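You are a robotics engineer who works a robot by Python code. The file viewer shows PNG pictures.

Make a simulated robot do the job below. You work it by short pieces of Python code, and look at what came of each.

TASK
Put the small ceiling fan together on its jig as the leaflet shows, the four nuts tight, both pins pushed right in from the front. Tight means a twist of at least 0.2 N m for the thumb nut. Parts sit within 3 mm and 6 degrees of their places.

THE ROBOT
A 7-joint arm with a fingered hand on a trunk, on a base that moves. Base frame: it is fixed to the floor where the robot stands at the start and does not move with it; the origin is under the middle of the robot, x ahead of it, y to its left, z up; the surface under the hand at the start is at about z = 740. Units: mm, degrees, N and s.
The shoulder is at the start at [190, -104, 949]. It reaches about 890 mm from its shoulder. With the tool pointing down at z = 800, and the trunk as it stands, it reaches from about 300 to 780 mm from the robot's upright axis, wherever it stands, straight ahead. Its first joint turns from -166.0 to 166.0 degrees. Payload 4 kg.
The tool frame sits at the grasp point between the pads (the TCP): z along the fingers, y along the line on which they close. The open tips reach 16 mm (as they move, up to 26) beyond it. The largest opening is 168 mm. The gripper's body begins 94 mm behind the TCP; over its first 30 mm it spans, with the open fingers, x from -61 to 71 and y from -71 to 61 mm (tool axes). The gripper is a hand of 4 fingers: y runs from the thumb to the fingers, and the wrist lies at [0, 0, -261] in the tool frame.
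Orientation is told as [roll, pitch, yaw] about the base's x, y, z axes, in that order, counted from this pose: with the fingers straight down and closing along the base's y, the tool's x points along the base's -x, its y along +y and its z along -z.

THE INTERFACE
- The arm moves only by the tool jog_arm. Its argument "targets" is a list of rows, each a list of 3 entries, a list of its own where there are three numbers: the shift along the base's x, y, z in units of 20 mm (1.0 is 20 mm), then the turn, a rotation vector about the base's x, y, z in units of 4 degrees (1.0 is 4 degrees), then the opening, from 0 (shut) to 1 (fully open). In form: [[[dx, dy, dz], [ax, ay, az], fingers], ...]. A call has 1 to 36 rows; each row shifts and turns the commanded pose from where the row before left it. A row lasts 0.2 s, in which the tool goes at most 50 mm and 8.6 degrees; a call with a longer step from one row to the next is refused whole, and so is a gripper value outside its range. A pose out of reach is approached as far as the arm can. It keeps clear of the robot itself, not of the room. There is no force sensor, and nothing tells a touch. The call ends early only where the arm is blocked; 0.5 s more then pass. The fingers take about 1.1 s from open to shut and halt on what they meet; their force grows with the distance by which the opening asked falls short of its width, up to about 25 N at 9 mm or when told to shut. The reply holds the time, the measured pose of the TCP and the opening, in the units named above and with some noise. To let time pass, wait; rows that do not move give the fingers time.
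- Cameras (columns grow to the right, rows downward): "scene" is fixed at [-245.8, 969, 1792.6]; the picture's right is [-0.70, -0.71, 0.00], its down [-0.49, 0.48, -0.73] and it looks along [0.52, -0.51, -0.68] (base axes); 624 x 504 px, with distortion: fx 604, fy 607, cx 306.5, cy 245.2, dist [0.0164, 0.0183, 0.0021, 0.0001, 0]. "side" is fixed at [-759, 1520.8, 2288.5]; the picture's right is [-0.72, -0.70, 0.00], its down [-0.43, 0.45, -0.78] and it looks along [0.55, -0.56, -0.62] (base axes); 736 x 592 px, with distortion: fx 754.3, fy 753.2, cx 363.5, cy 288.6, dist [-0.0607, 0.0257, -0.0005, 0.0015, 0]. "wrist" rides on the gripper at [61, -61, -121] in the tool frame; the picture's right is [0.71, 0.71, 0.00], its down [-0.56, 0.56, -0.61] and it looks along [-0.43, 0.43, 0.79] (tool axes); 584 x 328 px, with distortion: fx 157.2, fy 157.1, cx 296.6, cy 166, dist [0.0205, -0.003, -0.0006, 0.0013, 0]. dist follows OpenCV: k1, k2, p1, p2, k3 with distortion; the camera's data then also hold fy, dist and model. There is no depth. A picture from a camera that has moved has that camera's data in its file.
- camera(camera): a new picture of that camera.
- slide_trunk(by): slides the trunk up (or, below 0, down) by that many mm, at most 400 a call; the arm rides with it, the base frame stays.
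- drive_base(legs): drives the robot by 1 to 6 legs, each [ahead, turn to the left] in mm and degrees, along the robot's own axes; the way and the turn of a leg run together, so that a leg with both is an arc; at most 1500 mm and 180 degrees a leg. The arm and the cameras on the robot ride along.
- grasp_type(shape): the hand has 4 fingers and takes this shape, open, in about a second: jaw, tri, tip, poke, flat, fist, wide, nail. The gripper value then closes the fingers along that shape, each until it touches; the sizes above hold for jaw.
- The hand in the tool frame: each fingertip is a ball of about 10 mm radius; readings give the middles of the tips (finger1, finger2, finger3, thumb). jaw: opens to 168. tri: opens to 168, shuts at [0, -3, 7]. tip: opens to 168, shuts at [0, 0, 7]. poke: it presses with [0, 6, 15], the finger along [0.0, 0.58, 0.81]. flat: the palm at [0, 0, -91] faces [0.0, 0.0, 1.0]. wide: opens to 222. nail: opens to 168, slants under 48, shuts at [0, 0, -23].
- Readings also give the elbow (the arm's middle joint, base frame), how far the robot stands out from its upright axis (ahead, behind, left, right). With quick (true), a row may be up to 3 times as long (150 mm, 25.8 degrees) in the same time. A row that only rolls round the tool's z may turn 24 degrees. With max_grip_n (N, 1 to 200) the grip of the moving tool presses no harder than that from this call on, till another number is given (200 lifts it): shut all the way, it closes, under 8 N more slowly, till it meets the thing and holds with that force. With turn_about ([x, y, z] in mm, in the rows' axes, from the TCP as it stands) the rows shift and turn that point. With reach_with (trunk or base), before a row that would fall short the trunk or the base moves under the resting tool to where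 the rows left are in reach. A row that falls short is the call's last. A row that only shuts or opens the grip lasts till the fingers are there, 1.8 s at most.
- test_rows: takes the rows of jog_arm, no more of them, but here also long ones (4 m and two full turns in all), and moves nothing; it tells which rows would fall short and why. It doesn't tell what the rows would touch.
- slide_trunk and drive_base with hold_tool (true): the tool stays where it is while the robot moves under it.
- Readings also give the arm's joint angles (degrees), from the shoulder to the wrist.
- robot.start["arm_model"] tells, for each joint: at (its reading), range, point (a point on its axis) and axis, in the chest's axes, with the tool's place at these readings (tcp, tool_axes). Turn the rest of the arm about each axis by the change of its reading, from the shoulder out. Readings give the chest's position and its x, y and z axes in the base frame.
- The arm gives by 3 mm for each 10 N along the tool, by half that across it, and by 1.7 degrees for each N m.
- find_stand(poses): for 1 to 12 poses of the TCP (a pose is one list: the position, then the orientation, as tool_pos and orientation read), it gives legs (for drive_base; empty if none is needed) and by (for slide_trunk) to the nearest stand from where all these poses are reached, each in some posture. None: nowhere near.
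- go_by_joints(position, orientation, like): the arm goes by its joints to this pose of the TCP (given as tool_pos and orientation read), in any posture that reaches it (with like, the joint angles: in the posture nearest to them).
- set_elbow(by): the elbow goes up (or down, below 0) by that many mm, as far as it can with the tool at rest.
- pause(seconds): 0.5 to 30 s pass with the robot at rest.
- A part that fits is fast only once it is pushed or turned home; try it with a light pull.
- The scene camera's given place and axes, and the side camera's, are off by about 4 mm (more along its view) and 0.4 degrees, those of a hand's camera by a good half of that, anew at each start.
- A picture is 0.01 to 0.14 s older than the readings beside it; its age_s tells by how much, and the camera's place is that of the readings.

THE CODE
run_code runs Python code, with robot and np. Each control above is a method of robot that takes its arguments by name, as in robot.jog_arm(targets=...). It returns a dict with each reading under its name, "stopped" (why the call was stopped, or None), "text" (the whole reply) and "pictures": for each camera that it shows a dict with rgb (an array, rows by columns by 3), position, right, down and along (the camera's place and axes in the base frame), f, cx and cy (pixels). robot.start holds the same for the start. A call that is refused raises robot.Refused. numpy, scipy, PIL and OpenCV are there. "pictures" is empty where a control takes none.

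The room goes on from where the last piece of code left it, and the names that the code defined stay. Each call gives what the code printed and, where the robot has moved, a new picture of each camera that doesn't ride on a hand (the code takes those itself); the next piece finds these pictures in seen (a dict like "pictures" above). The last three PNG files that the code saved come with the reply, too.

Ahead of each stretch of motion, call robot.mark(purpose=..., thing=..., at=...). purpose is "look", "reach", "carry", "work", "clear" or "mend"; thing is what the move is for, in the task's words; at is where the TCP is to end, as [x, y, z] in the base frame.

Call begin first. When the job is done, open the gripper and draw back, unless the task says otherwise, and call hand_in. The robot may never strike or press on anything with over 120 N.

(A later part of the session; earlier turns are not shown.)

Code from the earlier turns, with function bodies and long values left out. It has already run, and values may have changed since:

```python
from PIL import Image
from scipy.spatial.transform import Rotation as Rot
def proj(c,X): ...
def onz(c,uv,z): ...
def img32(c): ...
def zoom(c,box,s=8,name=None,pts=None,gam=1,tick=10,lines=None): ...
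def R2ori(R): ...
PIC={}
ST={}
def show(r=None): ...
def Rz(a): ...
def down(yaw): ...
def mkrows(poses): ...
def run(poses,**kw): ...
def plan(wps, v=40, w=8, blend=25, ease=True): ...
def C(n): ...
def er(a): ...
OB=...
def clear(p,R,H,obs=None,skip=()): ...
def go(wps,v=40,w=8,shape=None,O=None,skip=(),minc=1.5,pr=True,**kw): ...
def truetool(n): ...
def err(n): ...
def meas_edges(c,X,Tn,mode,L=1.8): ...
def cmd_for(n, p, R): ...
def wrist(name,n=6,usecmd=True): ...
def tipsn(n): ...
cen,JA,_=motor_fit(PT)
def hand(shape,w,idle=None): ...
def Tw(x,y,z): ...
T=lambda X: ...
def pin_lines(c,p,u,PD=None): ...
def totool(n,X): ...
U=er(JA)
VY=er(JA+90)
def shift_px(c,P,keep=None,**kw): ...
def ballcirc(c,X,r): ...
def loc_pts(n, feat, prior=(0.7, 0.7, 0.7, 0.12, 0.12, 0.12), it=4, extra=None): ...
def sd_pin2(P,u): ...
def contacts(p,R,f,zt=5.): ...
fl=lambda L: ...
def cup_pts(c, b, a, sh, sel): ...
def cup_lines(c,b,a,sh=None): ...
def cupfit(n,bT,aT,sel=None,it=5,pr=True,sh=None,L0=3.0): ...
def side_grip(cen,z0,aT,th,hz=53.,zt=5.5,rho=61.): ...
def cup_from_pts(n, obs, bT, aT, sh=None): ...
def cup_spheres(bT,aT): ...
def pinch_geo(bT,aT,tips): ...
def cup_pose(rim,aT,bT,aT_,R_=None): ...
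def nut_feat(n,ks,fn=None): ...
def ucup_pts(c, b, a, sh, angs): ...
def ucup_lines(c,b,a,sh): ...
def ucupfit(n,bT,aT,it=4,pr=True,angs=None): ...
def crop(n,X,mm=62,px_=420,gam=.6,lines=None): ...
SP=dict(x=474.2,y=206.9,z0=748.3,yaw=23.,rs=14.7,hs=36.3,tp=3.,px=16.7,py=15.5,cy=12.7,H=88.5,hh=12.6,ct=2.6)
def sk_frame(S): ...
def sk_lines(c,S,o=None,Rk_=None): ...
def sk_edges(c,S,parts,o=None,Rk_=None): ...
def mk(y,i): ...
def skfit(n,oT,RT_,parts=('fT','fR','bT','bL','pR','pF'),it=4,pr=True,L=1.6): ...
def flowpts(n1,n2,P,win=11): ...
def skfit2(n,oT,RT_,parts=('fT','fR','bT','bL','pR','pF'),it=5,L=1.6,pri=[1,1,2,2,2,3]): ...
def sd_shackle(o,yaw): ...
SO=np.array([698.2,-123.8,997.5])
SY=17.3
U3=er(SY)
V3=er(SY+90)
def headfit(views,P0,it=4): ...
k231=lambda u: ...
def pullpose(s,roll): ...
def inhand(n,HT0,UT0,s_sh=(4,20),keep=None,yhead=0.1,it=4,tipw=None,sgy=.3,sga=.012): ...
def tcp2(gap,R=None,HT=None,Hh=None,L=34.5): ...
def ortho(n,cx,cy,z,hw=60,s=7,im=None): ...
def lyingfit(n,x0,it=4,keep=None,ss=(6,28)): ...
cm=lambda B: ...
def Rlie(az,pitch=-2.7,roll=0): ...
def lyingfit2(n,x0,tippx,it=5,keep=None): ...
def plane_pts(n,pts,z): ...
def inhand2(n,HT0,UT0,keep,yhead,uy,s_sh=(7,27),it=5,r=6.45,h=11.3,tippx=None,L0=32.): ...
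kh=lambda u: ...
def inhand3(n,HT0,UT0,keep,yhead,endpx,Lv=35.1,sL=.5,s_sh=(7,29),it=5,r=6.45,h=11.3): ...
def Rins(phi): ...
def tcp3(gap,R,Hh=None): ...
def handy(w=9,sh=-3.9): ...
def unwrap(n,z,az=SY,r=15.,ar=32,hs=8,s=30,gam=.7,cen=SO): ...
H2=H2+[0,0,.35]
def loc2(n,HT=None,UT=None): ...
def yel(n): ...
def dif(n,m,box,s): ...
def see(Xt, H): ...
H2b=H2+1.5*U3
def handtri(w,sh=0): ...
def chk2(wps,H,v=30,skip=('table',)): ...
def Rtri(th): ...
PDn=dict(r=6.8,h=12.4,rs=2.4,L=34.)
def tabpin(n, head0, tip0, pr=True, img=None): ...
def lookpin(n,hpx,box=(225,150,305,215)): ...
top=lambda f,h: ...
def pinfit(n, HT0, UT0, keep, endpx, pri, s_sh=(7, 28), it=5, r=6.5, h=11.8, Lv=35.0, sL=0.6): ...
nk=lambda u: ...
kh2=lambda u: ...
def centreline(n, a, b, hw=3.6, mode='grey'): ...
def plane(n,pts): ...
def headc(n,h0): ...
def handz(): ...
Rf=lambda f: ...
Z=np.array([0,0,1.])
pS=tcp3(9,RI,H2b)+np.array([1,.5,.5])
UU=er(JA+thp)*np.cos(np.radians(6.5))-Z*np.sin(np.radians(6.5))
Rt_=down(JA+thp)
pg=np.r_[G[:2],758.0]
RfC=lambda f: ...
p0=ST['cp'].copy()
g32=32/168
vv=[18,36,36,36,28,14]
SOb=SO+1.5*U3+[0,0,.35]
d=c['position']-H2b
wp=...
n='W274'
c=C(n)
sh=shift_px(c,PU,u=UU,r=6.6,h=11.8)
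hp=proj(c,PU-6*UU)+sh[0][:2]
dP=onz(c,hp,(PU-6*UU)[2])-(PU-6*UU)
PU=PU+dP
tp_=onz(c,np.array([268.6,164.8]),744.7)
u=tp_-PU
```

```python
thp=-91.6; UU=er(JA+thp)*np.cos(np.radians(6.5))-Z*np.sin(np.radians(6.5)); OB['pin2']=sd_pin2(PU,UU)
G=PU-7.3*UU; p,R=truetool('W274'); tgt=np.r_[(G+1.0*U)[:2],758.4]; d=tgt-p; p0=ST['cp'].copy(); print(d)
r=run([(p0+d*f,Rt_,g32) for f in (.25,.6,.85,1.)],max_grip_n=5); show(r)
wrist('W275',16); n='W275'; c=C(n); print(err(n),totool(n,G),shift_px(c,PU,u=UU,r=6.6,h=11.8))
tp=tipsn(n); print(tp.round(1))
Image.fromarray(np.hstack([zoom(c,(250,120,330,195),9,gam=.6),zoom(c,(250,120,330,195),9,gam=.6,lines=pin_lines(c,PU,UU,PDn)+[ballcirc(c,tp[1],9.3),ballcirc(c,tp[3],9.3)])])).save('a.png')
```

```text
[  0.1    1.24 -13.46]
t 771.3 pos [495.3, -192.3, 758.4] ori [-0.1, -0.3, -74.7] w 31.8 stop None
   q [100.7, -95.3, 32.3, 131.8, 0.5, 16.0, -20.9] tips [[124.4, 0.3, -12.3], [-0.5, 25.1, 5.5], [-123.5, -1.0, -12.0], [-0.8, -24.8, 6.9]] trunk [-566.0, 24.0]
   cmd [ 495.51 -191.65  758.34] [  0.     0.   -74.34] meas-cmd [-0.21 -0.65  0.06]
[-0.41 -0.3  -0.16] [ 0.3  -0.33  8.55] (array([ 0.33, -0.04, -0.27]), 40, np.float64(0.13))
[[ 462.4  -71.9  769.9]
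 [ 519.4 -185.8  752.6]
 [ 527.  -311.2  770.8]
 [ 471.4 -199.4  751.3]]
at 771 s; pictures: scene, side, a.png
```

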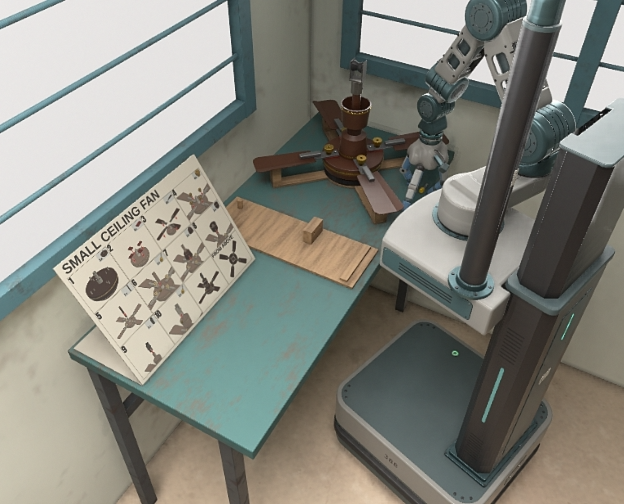

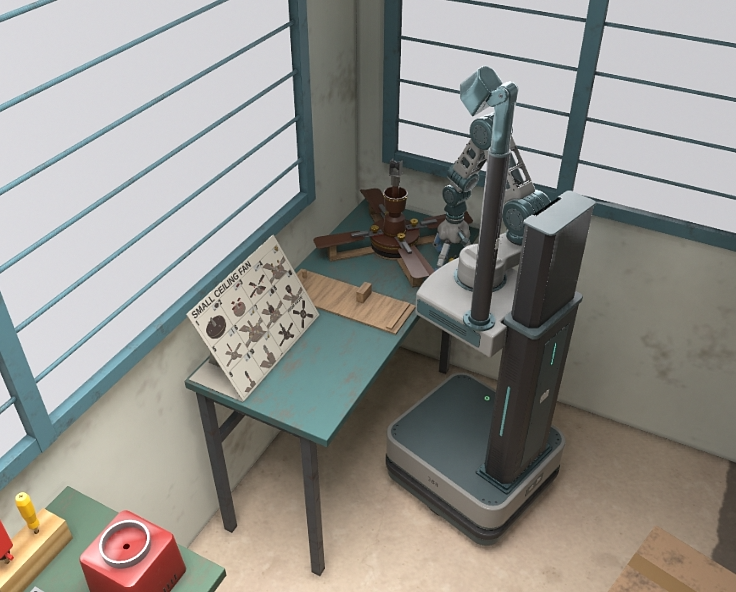

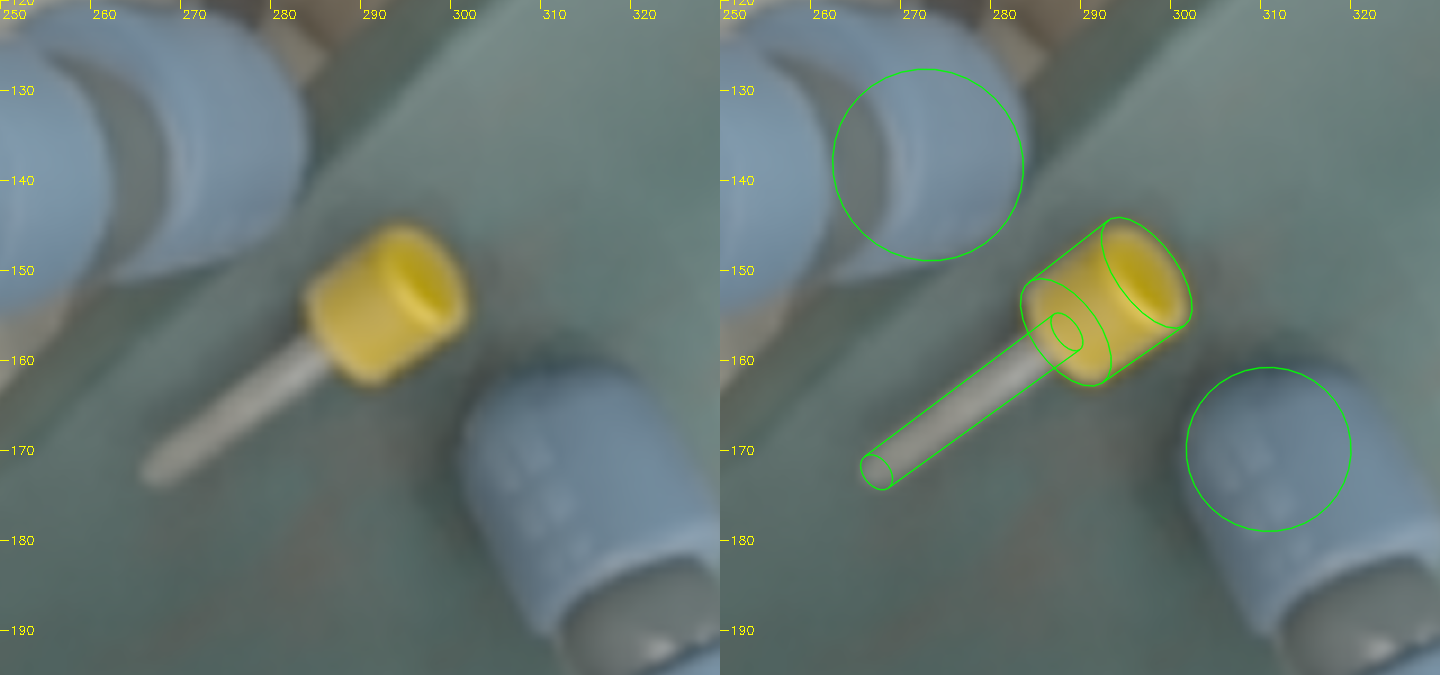

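```python
p1=ST['cp']+[0,0,-.3]
r=run([(p1,Rt_,0.0)]+[(p1-[0,0,h],Rt_,0.0) for h in (.5,1.0,1.4,1.7,1.9,1.9,1.9)],max_grip_n=5); show(r)
wrist('W276',16); n='W276'; c=C(n); print(err(n)); tp=tipsn(n); print(tp.round(1))
Image.fromarray(np.hstack([zoom(c,(250,120,330,195),9,gam=.6),zoom(c,(250,120,330,195),9,gam=.6,lines=pin_lines(c,PU,UU,PDn)+[ballcirc(c,tp[1],9.3),ballcirc(c,tp[3],9.3)])])).save('a.png')
```

```text
t 774.1 pos [494.7, -193.2, 756.9] ori [0.0, -0.3, -74.7] w 9.2 stop None
   q [100.7, -95.2, 32.4, 131.8, 0.5, 15.8, -21.0] tips [[103.5, 0.4, 2.8], [-0.6, 13.0, 5.6], [-102.2, -0.1, 2.8], [0.0, -10.9, 6.7]] trunk [-566.0, 24.0]
   cmd [ 495.51 -191.65  756.14] [  0.     0.   -74.34] meas-cmd [-0.81 -1.55  0.76]
[-0.64 -0.5   0.52]
[[ 467.8  -92.3  753.3]
 [ 507.6 -189.3  751. ]
 [ 521.9 -290.7  754.4]
 [ 484.4 -195.1  750. ]]
at 774 s; pictures: scene, side, a.png
```

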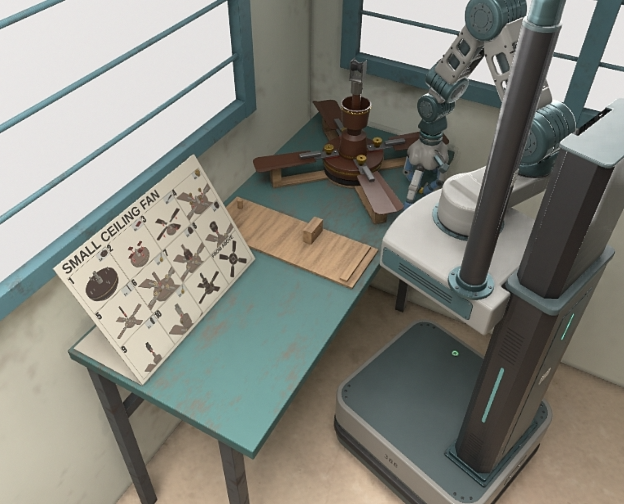

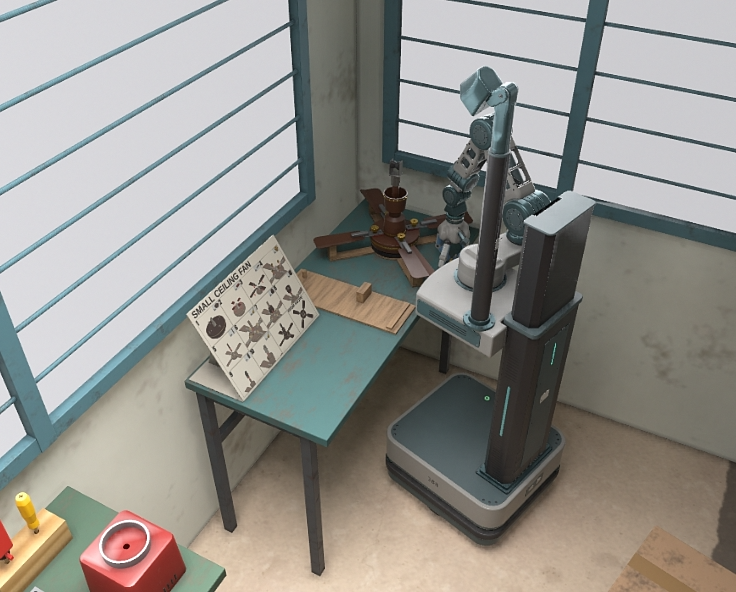

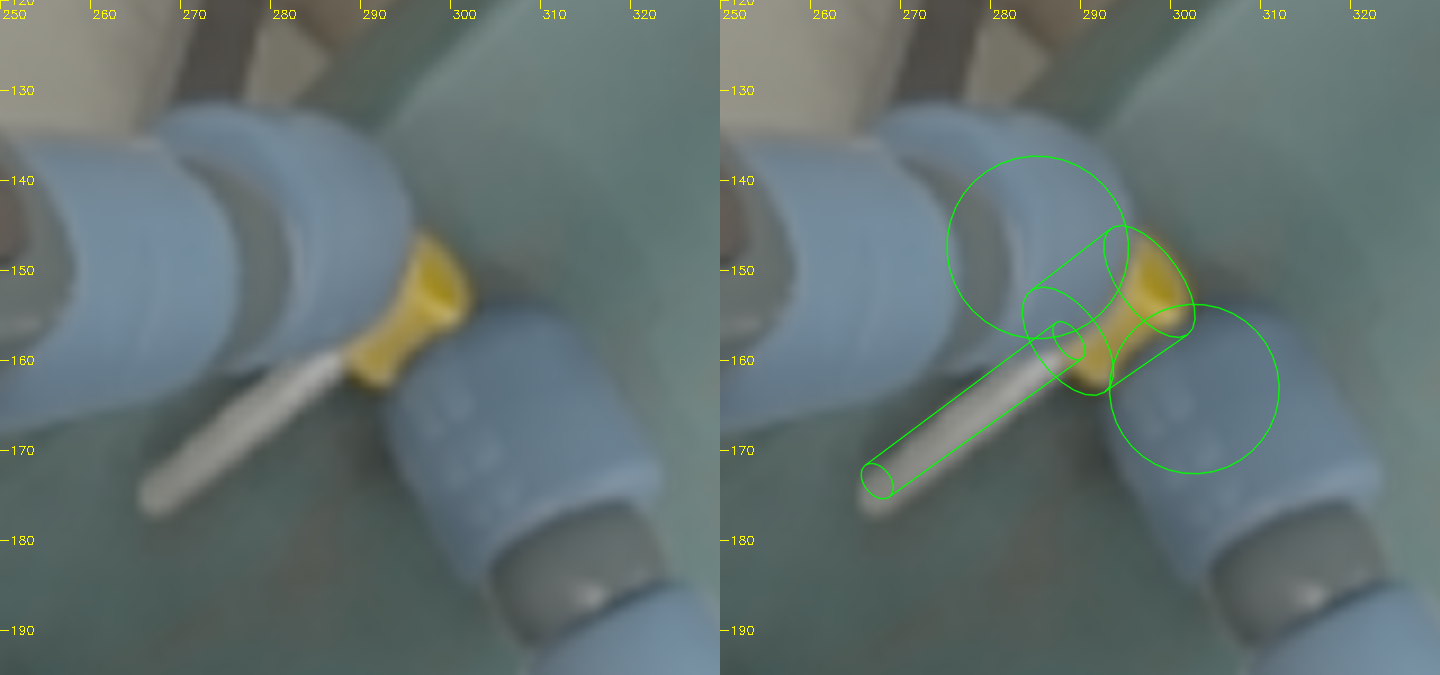

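```python
for k in PIC:
    if k[0]=='W' and 'r' in PIC[k] and PIC[k]['r'] and 'cmd' in PIC[k]:
        try: tp=tipsn(k)
        except Exception: continue
        r=PIC[k]['r']
        if tp[:,2].min()<760.5:
            print(k,r['shape'],'T',T(np.array(r['tool_pos'])),'dz',round(float(err(k)[2]),2),'tipz',tp[:,2].round(1),'w',r['grip_width'],'sep',round(r['fingertips'][1][1]-r['fingertips'][3][1],1),'zt',r['fingertips'][1][2],r['fingertips'][3][2])
kh3=lambda u:((u[:,0]>296.5)&(u[:,1]<155))|((u[:,1]>161.5)&(u[:,0]>288.8)&(u[:,0]<293))
for y0 in (0.3,1.05,1.8):
    pinfit('W276',np.array([-7.3,y0,9.]),np.array([-1,0,.05])/np.hypot(1,.05),kh3,endpx=(265.6,176.6),pri=((y0,.1),(9.0,3),(0.0,.03),(0.05,.05)),Lv=35.8,r=6.3)
```

```text
W5 tip T [-180.5  329.5  769. ] dz 0.32 tipz [752.5 763.1 795.7 763.3] w 41.4 sep 57.5 zt 6.2 5.8
W15 tip T [-186.5  289.9  767. ] dz 0.02 tipz [774.5 760.2 775.1 759. ] w 47.9 sep 65.3 zt 6.8 8.0
W31 tip T [-178.4  360.8  766.5] dz -0.37 tipz [773.3 759.9 773.3 760. ] w 46.9 sep 66.5 zt 7.3 7.2
W38 jaw T [  54.1 -143.1  761. ] dz -1.06 tipz [757.  756.5 756.9 755.3] w 21.8 sep 40.1 zt 6.0 7.3
W39 jaw T [  11.  -170.   761.2] dz -0.9 tipz [754.5 755.3 756.1 755.5] w 37.6 sep 56.9 zt 7.0 7.0
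W41 jaw T [-184.   -38.9  764. ] dz 0.17 tipz [756.4 757.5 757.4 757. ] w 37.8 sep 56.6 zt 6.3 6.9
W43 jaw T [  0.7 169.4 762.6] dz -0.43 tipz [754.4 756.  755.1 754.7] w 37.4 sep 57.0 zt 6.3 7.4
W45 jaw T [-136.3  503.2  761.3] dz 0.33 tipz [755.  756.3 754.5 754.8] w 34.7 sep 56.1 zt 5.6 6.7
W46 jaw T [-137.6  502.3  761.5] dz 0.06 tipz [754.8 754.6 756.  755.5] w 25.2 sep 43.3 zt 6.9 5.9
W64 tip T [-143.3  611.8  761.5] dz -0.02 tipz [767.1 754.6 755.1 754.3] w 57.6 sep 75.6 zt 6.7 7.2
W66 tip T [-142.3  613.6  761.4] dz 0.46 tipz [763.9 754.8 752.  755.9] w 58.8 sep 75.6 zt 6.1 5.0
W73 tip T [-135.   715.9  761.9] dz 0.83 tipz [762.3 753.7 750.7 754.7] w 57.9 sep 75.0 zt 6.9 6.3
W96 tip T [-138.7  824.9  761.8] dz -0.68 tipz [772.2 753.7 778.3 755. ] w 28.2 sep 51.7 zt 8.7 7.4
W97 tip T [-217.4  824.3  762.5] dz -0.96 tipz [763.6 758.1 767.9 756.8] w 25.5 sep 41.4 zt 4.6 6.0
W98 tip T [-242.1  824.3  764.3] dz -0.36 tipz [764.5 757.6 791.5 757.6] w 47.2 sep 67.1 zt 7.7 7.7
W99 tip T [-245.3  825.8  750. ] dz -1.11 tipz [733.4 744.1 761.1 745. ] w 25.8 sep 43.0 zt 6.1 5.2
W111 jaw T [-182.6  -40.1  765.6] dz 0.46 tipz [759.3 759.1 759.6 759.9] w 22.2 sep 39.5 zt 6.4 5.6
W137 jaw T [-159.6   12.6  765.1] dz -0.06 tipz [758.5 758.9 759.5 760.5] w 26.0 sep 40.4 zt 5.8 4.2
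W153 jaw T [ -0.4 169.7 765.7] dz 0.15 tipz [759.2 758.2 759.3 759.1] w 20.9 sep 39.4 zt 6.8 5.7
W164 jaw T [  11.5 -167.8  765.3] dz 0.65 tipz [758.9 759.9 759.2 759.3] w 22.6 sep 41.4 zt 5.6 6.2
W200 jaw T [135.1 368.  787.8] dz -0.25 tipz [805.1 806.7 760.7 760.2] w 94.8 sep 115.1 zt 6.8 6.4
W241 tip T [-15.3 295.6 766.4] dz -0.03 tipz [779.2 758.7 779.2 759.7] w 123.2 sep 140.7 zt 7.1 6.9
W245 tip T [-98.4 278.2 765.2] dz 0.29 tipz [783.5 759.2 772.2 758.9] w 24.6 sep 40.1 zt 5.4 5.7
W246 tip T [-97.6 278.6 766.4] dz 1.63 tipz [783.4 757.1 772.4 758.2] w 12.3 sep 30.5 zt 7.6 6.3
W256 tri T [-177.9    8.1  765. ] dz -0.5 tipz [760.1 758.  757.5 758.2] w 139.0 sep 155.3 zt 7.3 7.2
W257 tri T [-191.3    3.4  761.9] dz -0.25 tipz [756.8 754.6 754.2 754.9] w 139.0 sep 155.3 zt 7.3 7.2
W258 tri T [-210.8    6.1  762.1] dz -0.16 tipz [756.9 754.7 754.2 755. ] w 139.0 sep 155.3 zt 7.3 7.2
W260 jaw T [-149.2    7.1  759.6] dz 0.1 tipz [755.  754.6 755.  754.2] w 26.8 sep 41.6 zt 5.4 5.8
W261 jaw T [-148.7    6.   758. ] dz -0.39 tipz [752.5 752.  751.3 752.6] w 12.5 sep 30.0 zt 6.2 5.6
W262 jaw T [-148.5    6.7  766.4] dz -0.85 tipz [760.4 760.3 760.3 759.3] w 4.7 sep 27.5 zt 7.0 7.9
W264 jaw T [-171.3    2.4  758.5] dz -0.18 tipz [754.6 754.5 753.7 753.6] w 17.6 sep 29.0 zt 4.4 5.4
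W265 jaw T [-171.3    2.6  761.1] dz -0.05 tipz [755.1 755.3 754.8 754.7] w 35.6 sep 51.1 zt 5.7 6.4
W266 jaw T [-198.5   -0.2  758.9] dz -1.02 tipz [752.6 753.1 754.  753.5] w 39.5 sep 59.9 zt 7.0 6.6
W268 tip T [-199.2    0.4  758.2] dz -0.6 tipz [770.9 751.7 772.2 750.9] w 32.3 sep 50.9 zt 6.5 7.3
W269 tip T [-199.1   -1.1  758.2] dz 0.16 tipz [770.5 749.9 772.2 750.8] w 3.3 sep 27.1 zt 8.3 7.3
W275 tip T [-215.4   -9.2  758.4] dz -0.16 tipz [769.9 752.6 770.8 751.3] w 31.8 sep 49.9 zt 5.5 6.9
W276 tip T [-216.3   -9.9  756.9] dz 0.52 tipz [753.3 751.  754.4 750. ] w 9.2 sep 23.9 zt 5.6 6.7
W276 HT [-6.61  0.12  9.09] UT [-1.   -0.02 -0.04] Lv 35.7 tip [-42.29  -0.68   7.68] grip [0.89 0.29 9.39]
W276 HT [-7.01  0.76  9.99] UT [-1.   -0.04 -0.05] Lv 35.8 tip [-42.72  -0.55   8.31] grip [ 0.47  1.03 10.35]
W276 HT [-7.55  1.41 11.22] UT [-1.   -0.05 -0.07] Lv 35.8 tip [-43.19  -0.35   8.89] grip [-0.07  1.78 11.71]
at 774 s; pictures: none, as the robot has not moved
```

```python
ZT=740.8
c=C('W275')
ed=[onz(c,np.array(px,float),ZT) for px in ((305.5,120),(293,131.5),(284.5,140.5),(262,163),(252,173.3))]
print([T(x) for x in ed])
# finer edge measurement on two pictures
for n in ('W274','W275','W276'):
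    c=C(n); ys=np.r_[np.arange(4,24,2.),np.arange(-80,-55,2.)]; X=np.array([Tw(-228.2,y,ZT) for y in ys]); q,nn=meas_edges(c,X,np.tile(VY,(len(X),1)),['grad']*len(X),2.)
    E=np.array([T(onz(c,u,ZT)) for u in q]); print(n,np.median(E[:10],0),np.median(E[10:],0))
for n,hp,tpx in (('W274',None,(268.6,164.8)),('W275',None,(266.3,173.0))):
    c=C(n); sh=shift_px(c,PU,u=UU,r=6.4,h=11.8); hp=proj(c,PU-6*UU)+sh[0][:2]; print(n,'head',T(onz(c,hp,ZT+6.9)),'tip',T(onz(c,np.array(tpx),ZT+2.3)))
def Rroll(yaw,al): # finger 2 (tool +y) higher than the thumb by al
    R=down(yaw); return Rot.from_rotvec(np.cross(R[:,1],Z)*np.radians(al)).as_matrix()@R
Rn=Rroll(JA-85,10); print(Rn.round(3),R2ori(Rn).round(1))
Gn=Tw(-221.3,-9,ZT+6.8); pn=Gn-7.0*Rn[:,2]; print(pn)
wp=[(pn,Rn,19/168),(pn+[0,0,10],None,0),(pn+[0,0,100]+14*U,Rroll(JA-91,4),0)]
print(robot.test_rows(targets=mkrows(plan(wp,v=20)))['text'][:300])
print(fl(clear(pn,Rn,hand('tip',19),skip=('table','pin2'))[:4]))
print(chk2(wp,hand('tipa',12),v=[10,10,20],skip=('table','pin2')))
```

```text
[array([-228.5,   19.8,  740.8]), array([-228.9,    4. ,  740.8]), array([-228.3,   -8.6,  740.8]), array([-227.6,  -46.2,  740.8]), array([-227. ,  -66.1,  740.8])]
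W274 [-228.75   13.    740.8 ] [-228.5  -68.   740.8]
W275 [-228.8   13.   740.8] [-228.5  -67.7  740.8]
W276 [-229.    13.1  740.8] [-228.9  -67.3  740.8]
W274 head [-215.2  -10.5  747.7] tip [-216.4  -52.3  743.1]
W275 head [-214.9  -10.5  747.7] tip [-216.6  -52.6  743.1]
[[-0.37  0.92  0.16]
 [ 0.93  0.36  0.06]
 [ 0.    0.17 -0.98]] [ 10.    0.  -68.3]
[ 488.49 -194.19  754.49]
every row is in reach
fingertips at the last pose, as now bent (base frame): [[474.0, -91.0, 850.0], [514.0, -187.0, 849.0], [528.0, -289.0, 851.0], [491.0, -193.0, 847.0]]
[(30.8, 'post2'), (34.2, 'bladeFR'), (38.4, 'arm2'), (57.9, 'post1')]
[('bladeFR', 10.0), ('bladeFL', 27.9), ('post2', 29.9), ('arm2', 38.6)]
at 774 s; pictures: scene, side
```

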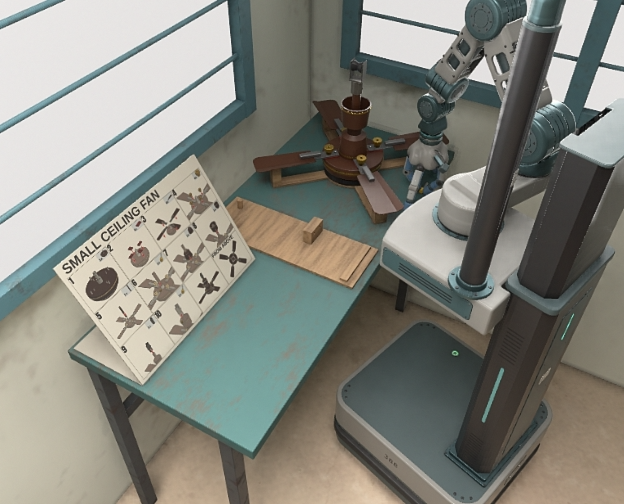

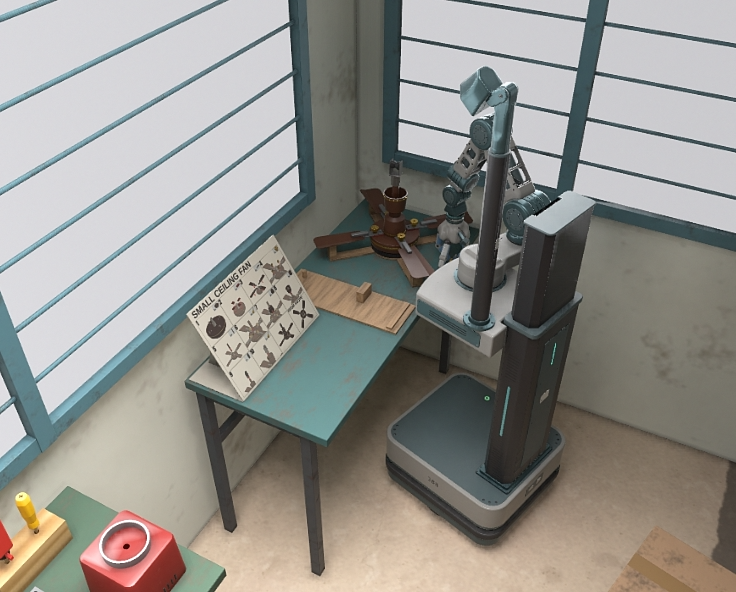

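```python
p2=ST['cp'].copy(); g19=19/168
r=run([(p2+[0,0,.3],Rt_,g19),(p2+[0,0,1.1],Rt_,g19),(p2+[0,0,1.7],Rt_,g19)],max_grip_n=4); show(r)
wrist('W277',16); n='W277'; c=C(n); print(err(n)); tp=tipsn(n); print([T(x) for x in tp])
PU=Tw(-215,-10.5,ZT+6.9)+6*UU
Image.fromarray(np.hstack([zoom(c,(250,120,330,195),9,gam=.6),zoom(c,(250,120,330,195),9,gam=.6,lines=pin_lines(c,PU,UU,PDn)+[ballcirc(c,tp[1],9.3),ballcirc(c,tp[3],9.3)])])).save('a.png')
```

```text
t 775.8 pos [494.7, -193.2, 756.8] ori [0.0, -0.3, -74.7] w 20.3 stop None
   q [100.7, -95.2, 32.4, 131.8, 0.4, 15.8, -21.0] tips [[114.7, 0.8, -6.1], [0.2, 18.4, 6.1], [-116.2, -0.1, -6.1], [0.4, -18.1, 5.8]] trunk [-566.0, 24.0]
   cmd [ 495.51 -191.65  757.84] [  0.     0.   -74.34] meas-cmd [-0.81 -1.55 -1.04]
[-0.61 -0.51 -0.52]
[array([-212.4,  105.7,  762.9]), array([-197.4,   -9.2,  751.2]), array([-218.5, -125.1,  764. ]), array([-233.9,   -8.2,  751.5])]
at 776 s; pictures: scene, side, a.png
```

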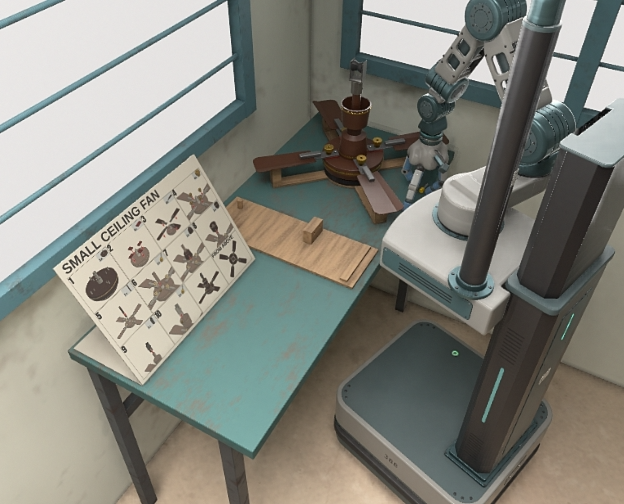

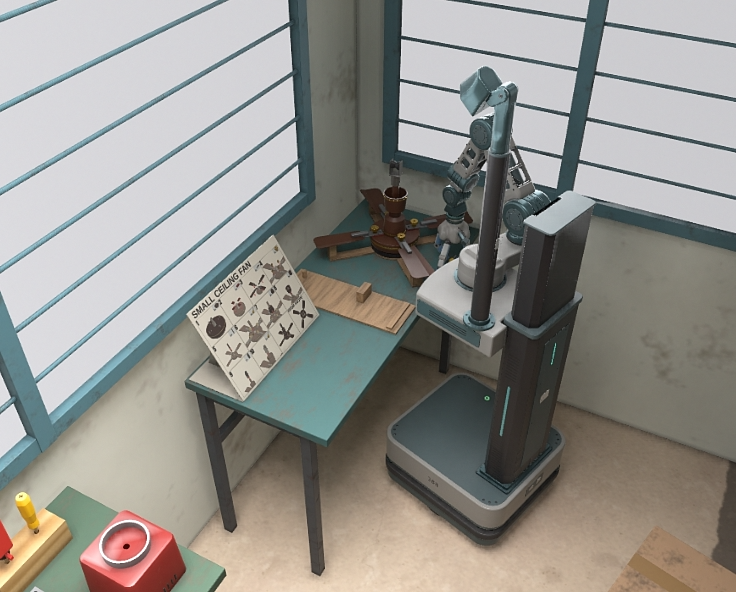

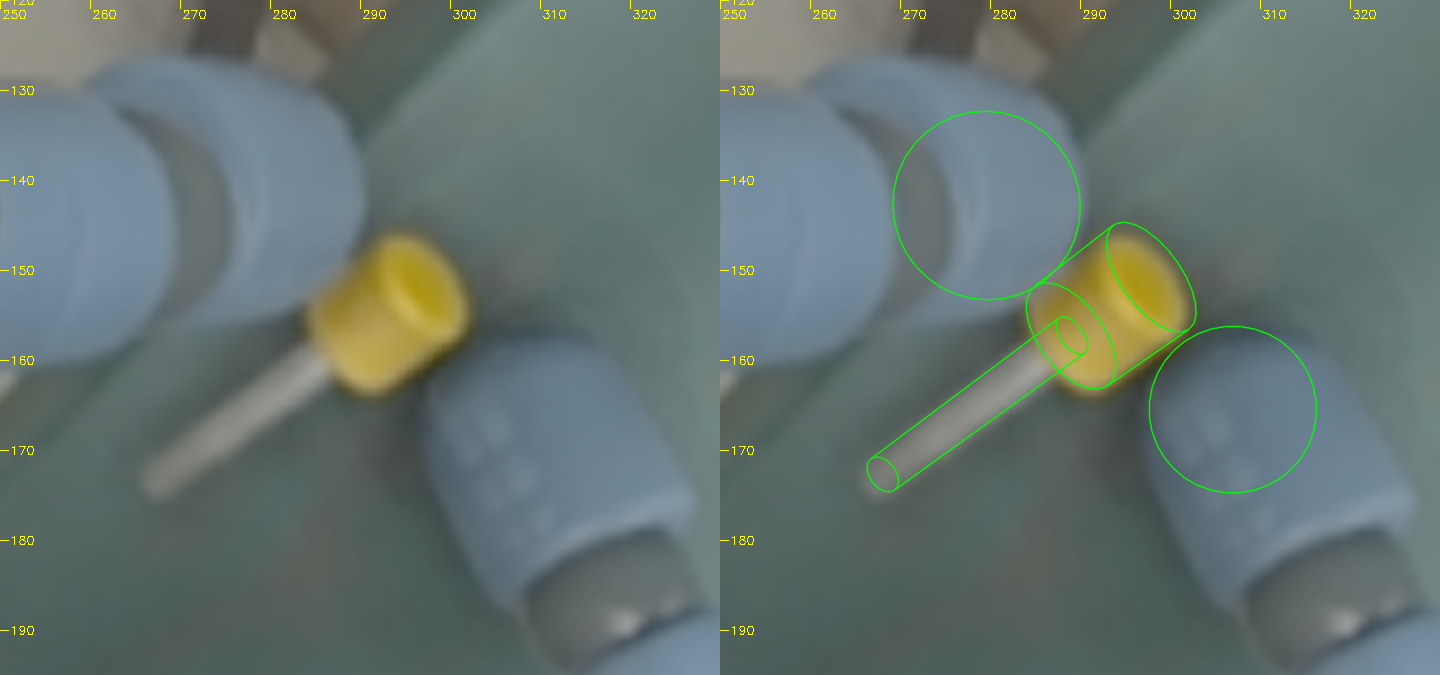

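```python
n='W277'; c=C(n); sh=shift_px(c,PU,u=UU,r=6.4,h=11.8); hp=proj(c,PU-6*UU)+sh[0][:2]; Hh=onz(c,hp,ZT+6.9); tpw=onz(c,np.array([266.5,174.0]),ZT+2.3)
ys=np.r_[np.arange(6,24,2.),np.arange(-80,-55,2.)]; X=np.array([Tw(-228.6,y,ZT) for y in ys]); q,nn=meas_edges(c,X,np.tile(VY,(len(X),1)),['grad']*len(X),2.)
E=np.array([T(onz(c,u,ZT)) for u in q]); ex=np.median(E[:9,0]); print('head',T(Hh),'tip',T(tpw),'edge',ex,np.median(E[9:,0]))
hx=ex+7.0; tT=T(tpw); Lh=np.hypot(*(T(Hh)-tT)[:2])+1.4; ang=np.degrees(np.arcsin((tT[0]-hx)/Lh)); gy=tT[1]+Lh*np.cos(np.radians(ang)); print(ang,gy)
Rn=Rroll(JA-90+ang,10); Gn=Tw(hx,gy,ZT+6.9); pn=Gn-7.0*Rn[:,2]
pc,Rc_=cmd_for(n,pn,Rn); print(pn,pc,R2ori(Rc_))
p0=ST['cp'].copy(); Ra=ST['cR'].copy(); rv_=Rot.from_matrix(Rc_@Ra.T).as_rotvec()
fs=(.1,.28,.48,.65,.79,.89,.96,1.)
ps=[(p0+(pc-p0)*f+[0,0,.4*np.sin(np.pi*f)],Rot.from_rotvec(rv_*f).as_matrix()@Ra,g19) for f in fs]
r=run(ps,max_grip_n=4); show(r)
wrist('W278',16); n='W278'; c=C(n); print(err(n)); tp=tipsn(n); print([T(x) for x in tp])
Un=er(JA-90+ang)*np.cos(np.radians(6))-Z*np.sin(np.radians(6)); Pn=Gn+7.5*Un
Image.fromarray(np.hstack([zoom(c,(250,120,330,195),9,gam=.6),zoom(c,(250,120,330,195),9,gam=.6,lines=pin_lines(c,Pn,Un,PDn)+[ballcirc(c,tp[1],9.3),ballcirc(c,tp[3],9.3),[Tw(ex,y,ZT) for y in range(-80,31,10)]])])).save('a.png')
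```

```text
head [-214.6  -11.1  747.7] tip [-216.1  -53.1  743.1] edge -228.7 -228.8
7.40907683158332 -10.035804011923972
[ 488.42 -195.35  754.59] [ 489.03 -194.84  755.11] [ 10.05   0.23 -65.62]
t 777.6 pos [487.3, -195.0, 754.4] ori [10.0, -0.1, -66.0] w 17.8 stop None
   q [108.2, -94.3, 32.1, 136.6, -5.9, 3.3, -37.0] tips [[124.4, -0.1, -13.3], [0.3, 18.7, 6.6], [-123.6, -0.6, -12.3], [0.0, -19.1, 6.4]] trunk [-566.0, 24.0]
   cmd [ 489.03 -194.84  755.11] [ 10.05   0.23 -65.62] meas-cmd [-1.73 -0.16 -0.71]
[-0.36  0.13 -0.18]
[array([-240.8,  113.5,  767.6]), array([-203.1,   -6.9,  751.7]), array([-209.4, -132.5,  767.3]), array([-240. ,  -11.9,  745.3])]
at 778 s; pictures: scene, side, a.png
```

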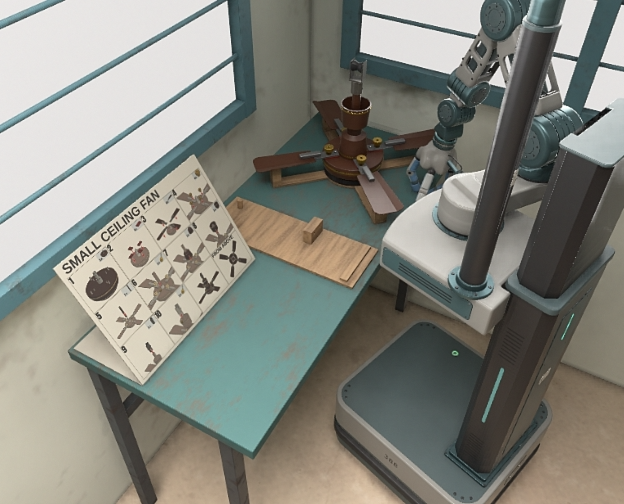

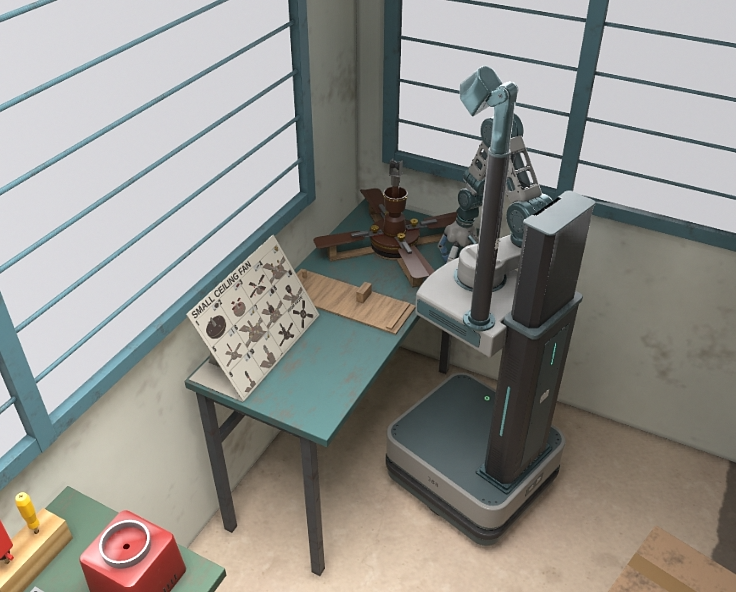

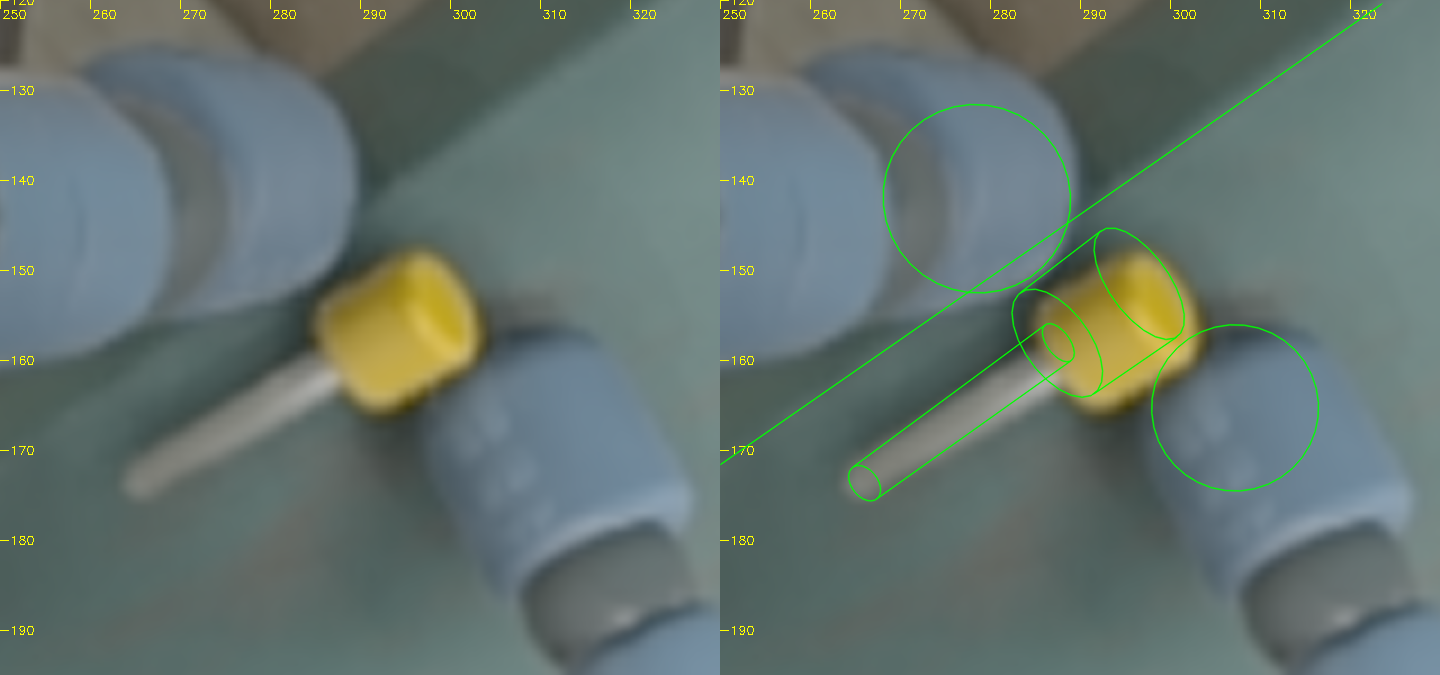

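```python
Rc1=ST['cR'].copy(); p1=ST['cp']+[0,0,-.5]
r=run([(p1,Rc1,g19),(p1,Rc1,0.0)],max_grip_n=4); show(r)
wrist('W279',16); n='W279'; c=C(n); print(err(n)); tp=tipsn(n); print([T(x) for x in tp])
Image.fromarray(np.hstack([zoom(c,(250,120,330,195),9,gam=.6),zoom(c,(250,120,330,195),9,gam=.6,lines=pin_lines(c,Pn,Un,PDn)+[ballcirc(c,tp[1],9.3),ballcirc(c,tp[3],9.3),[Tw(ex,y,ZT) for y in range(-80,31,10)]])])).save('a.png')
```

```text
t 778.7 pos [487.0, -195.0, 754.9] ori [10.1, -0.1, -66.1] w 8.3 stop None
   q [108.3, -94.3, 32.0, 136.7, -6.0, 3.3, -37.1] tips [[120.2, -0.3, -8.6], [-0.5, 13.9, 7.6], [-120.1, 0.0, -8.5], [0.3, -12.2, 7.2]] trunk [-566.0, 24.0]
   cmd [ 489.03 -194.84  754.61] [ 10.05   0.23 -65.62] meas-cmd [-2.03 -0.16  0.29]
[-0.55  0.12  0.37]
[array([-239.7,  109.4,  763.1]), array([-207.7,   -8.2,  749.9]), array([-208.9, -128.9,  763.7]), array([-233.4,  -10.7,  745.8])]
at 779 s; pictures: scene, side, a.png
```

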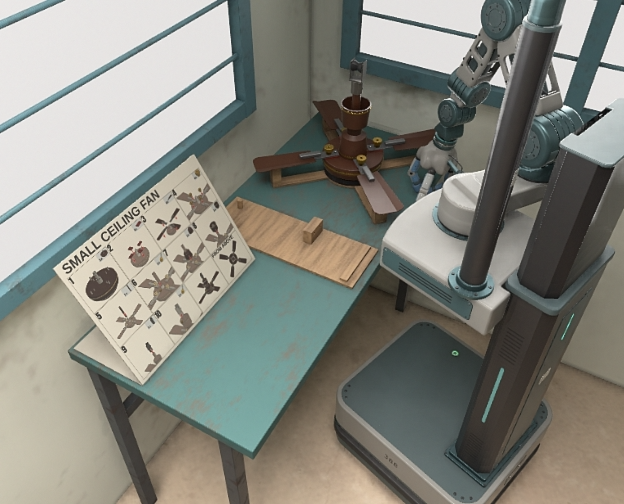

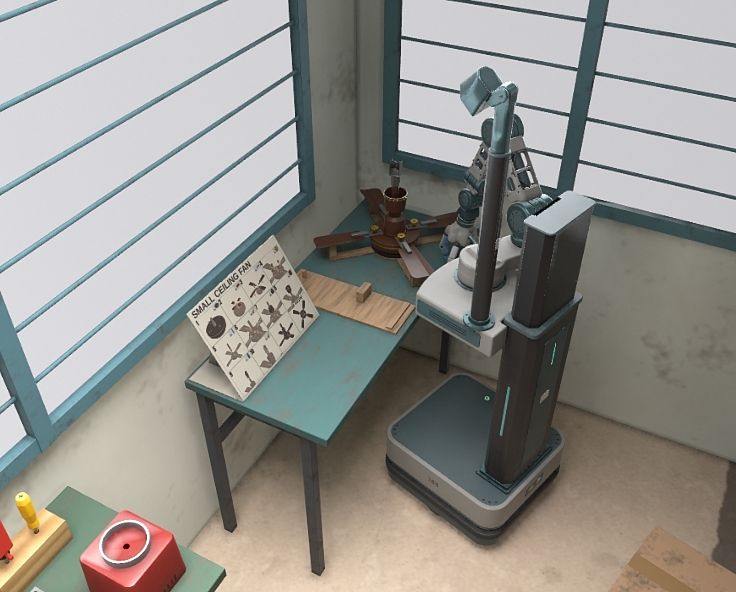

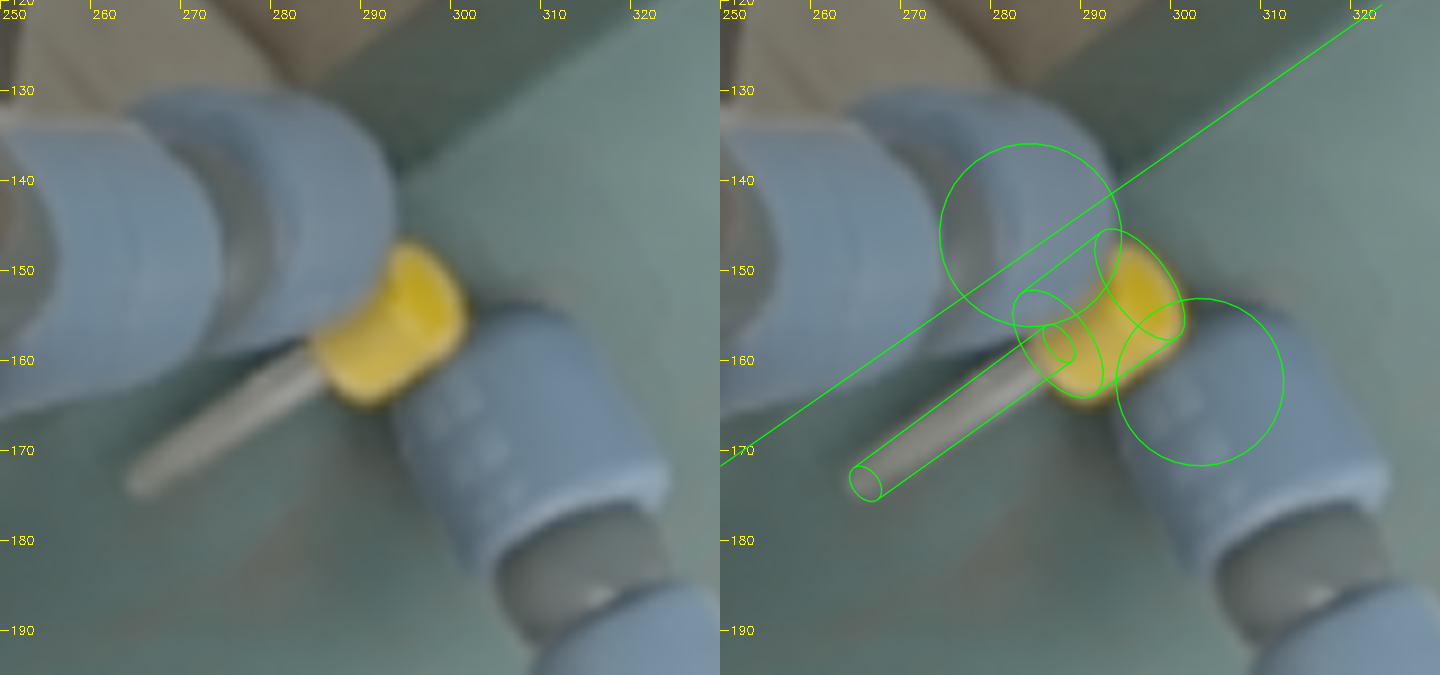

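```python
p0=ST['cp'].copy(); Ra=ST['cR'].copy(); Rb=Rroll(JA-89,3); rv_=Rot.from_matrix(Rb@Ra.T).as_rotvec()
hs=(1.3,2.8,4.6,6.6,9,11.5,14,16); us=(0,0,1.5,5,10,16,21,24)
ps=[(p0+[0,0,h]+u*U,Rot.from_rotvec(rv_*u/24).as_matrix()@Ra,0.0) for h,u in zip(hs,us)]
print([fl(clear(p,R,hand('tipa',9),skip=('table','pin2'))[:1]) for p,R,g in ps])
robot.mark(purpose='carry',thing='second pin',at=[float(x) for x in pS.round(1)])
r=run(ps,max_grip_n=4); show(r)
wrist('W280',20); n='W280'; c=C(n); print(err(n)); tp=tipsn(n)
Image.fromarray(np.hstack([zoom(C('W279'),(250,120,330,195),9,gam=.6),zoom(c,(250,120,330,195),9,gam=.6,lines=[ballcirc(c,tp[1],9.3),ballcirc(c,tp[3],9.3)])])).save('a.png')
```

```text
[[(26.2, 'post2')], [(26.2, 'post2')], [(25.7, 'post2')], [(24.4, 'post2')], [(22.1, 'bladeFR')], [(18.5, 'bladeFR')], [(15.3, 'bladeFR')], [(13.1, 'bladeFR')]]
t 780.6 pos [512.0, -188.0, 769.9] ori [3.1, -0.2, -72.4] w 8.4 stop None
   q [102.4, -96.4, 30.6, 130.6, -1.0, 15.8, -23.3] tips [[107.3, -0.1, 0.8], [-0.1, 14.1, 6.3], [-106.7, 0.9, 0.5], [0.4, -13.5, 7.2]] trunk [-566.0, 24.0]
   cmd [ 512.02 -187.96  770.61] [  3.     0.   -72.34] meas-cmd [-0.02 -0.04 -0.71]
[-0.1  -0.03 -0.33]
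at 781 s; pictures: scene, side, a.png
```

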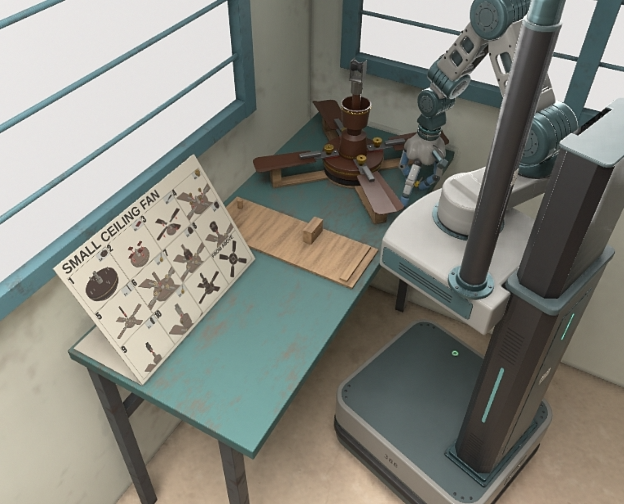

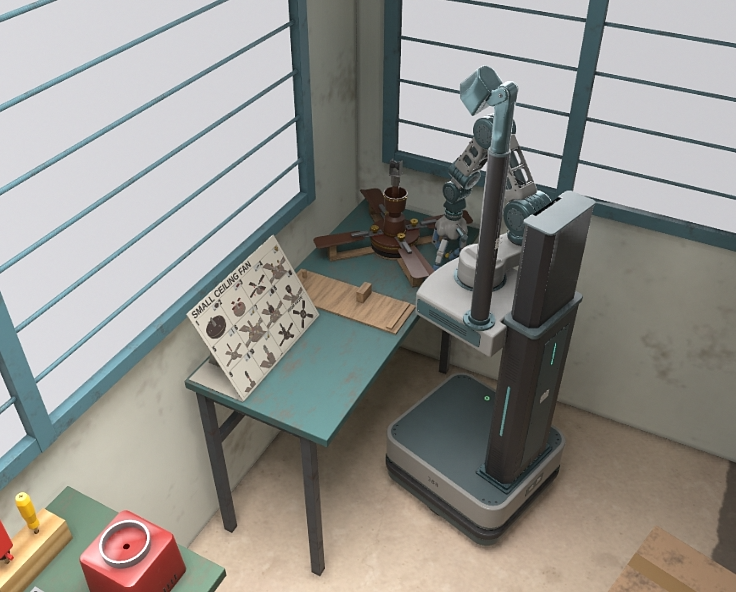

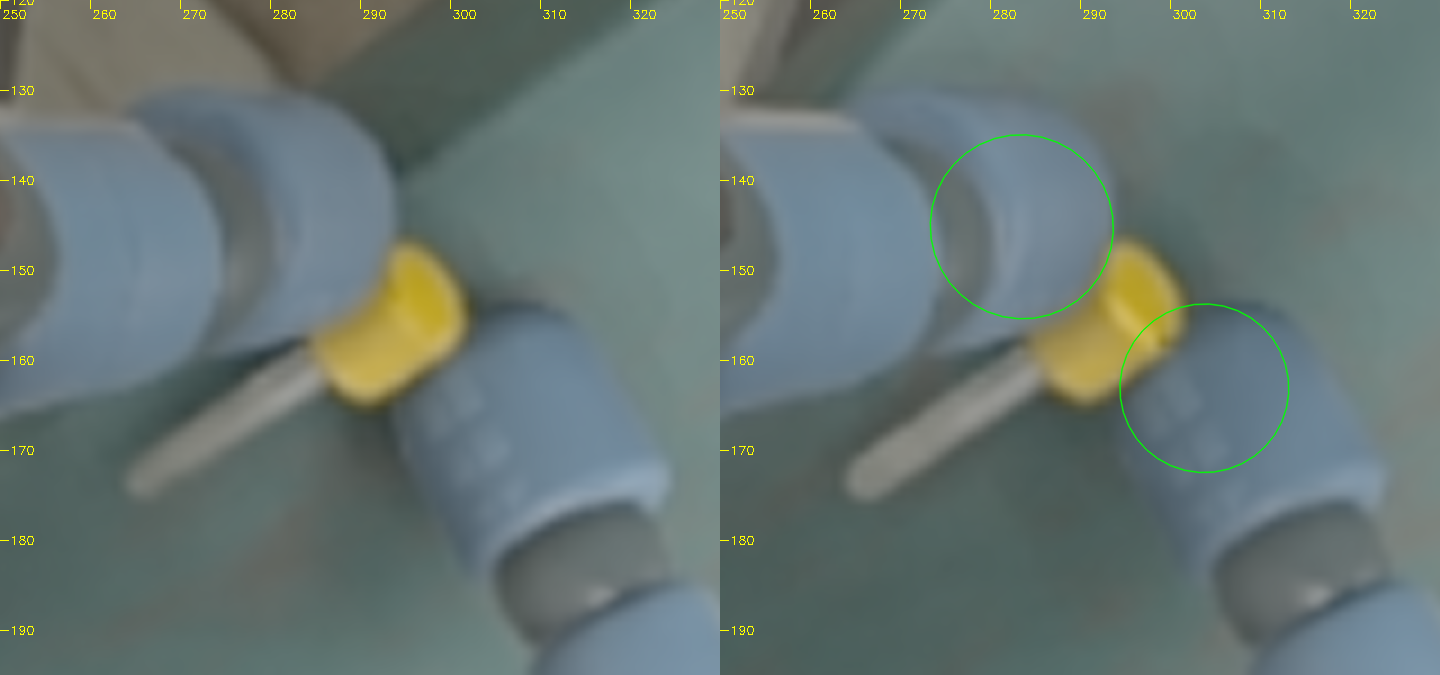

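```python
p0=ST['cp'].copy(); Ra=ST['cR'].copy()
r=run([(p0+[0,0,h],Ra,0.0) for h in (1,2,3.5,5,7,9)],max_grip_n=4); show(r)
wrist('W281',20); n='W281'; c=C(n); tp=tipsn(n)
def yel(n):
    im=img32(C(n))[138:170,278:306]; y=np.clip(((im[...,0]+im[...,1])/2-im[...,2])/(im[...,:2].mean(2)+10),0,None); w=np.clip((y-.2)/.2,0,1); yy,xx=np.mgrid[138:170,278:306]; return np.round([(w*xx).sum()/w.sum(),(w*yy).sum()/w.sum(),w.sum()],2)
for k in ('W279','W280','W281'): print(k,yel(k))
kh4=lambda u:((u[:,0]>294.5)&(u[:,1]<157))|((u[:,1]>160.5)&(u[:,0]>286)&(u[:,0]<292.5))
print('tip on table',[totool(k,onz(C(k),np.array(px),ZT+2.3)).round(2) for k,px in (('W278',(264.6,174.0)),('W279',(264.8,174.0)))])
for k in ('W280','W281'): pinfit(k,np.array([-7.5,.4,7.8]),np.array([-1,0,.11])/np.hypot(1,.11),kh4,endpx=(264.5,174.3),pri=((.5,.4),(7.0,.8),(0.0,.02),(0.11,.02)),Lv=35.8,r=6.3)
Image.fromarray(np.hstack([zoom(C('W280'),(250,120,330,195),9,gam=.6),zoom(c,(250,120,330,195),9,gam=.6)])).save('a.png')
```

```text
t 782.1 pos [510.0, -188.5, 778.6] ori [3.2, -0.3, -72.3] w 8.4 stop None
   q [102.4, -96.3, 28.7, 131.0, -1.1, 17.3, -23.4] tips [[107.3, -0.1, 0.8], [-0.1, 14.1, 6.3], [-106.7, 0.9, 0.5], [0.4, -13.5, 7.2]] trunk [-566.0, 24.0]
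   cmd [ 512.02 -187.96  779.61] [  3.     0.   -72.34] meas-cmd [-2.02 -0.54 -1.01]
W279 [293.93 156.7  204.19]
W280 [293.69 156.44 199.35]
W281 [293.7  156.34 195.67]
tip on table [array([-43.37,  -1.98,  11.79]), array([-43.28,  -1.79,  11.87])]
W280 HT [-7.63 -0.35  7.51] UT [-0.99 -0.05  0.1 ] Lv 35.8 tip [-43.18  -2.21  11.08] grip [-0.17  0.04  6.77]
W281 HT [-7.65 -0.34  7.56] UT [-0.99 -0.05  0.1 ] Lv 35.8 tip [-43.23  -2.11  11.11] grip [-0.19  0.03  6.82]
at 782 s; pictures: scene, side, a.png
```

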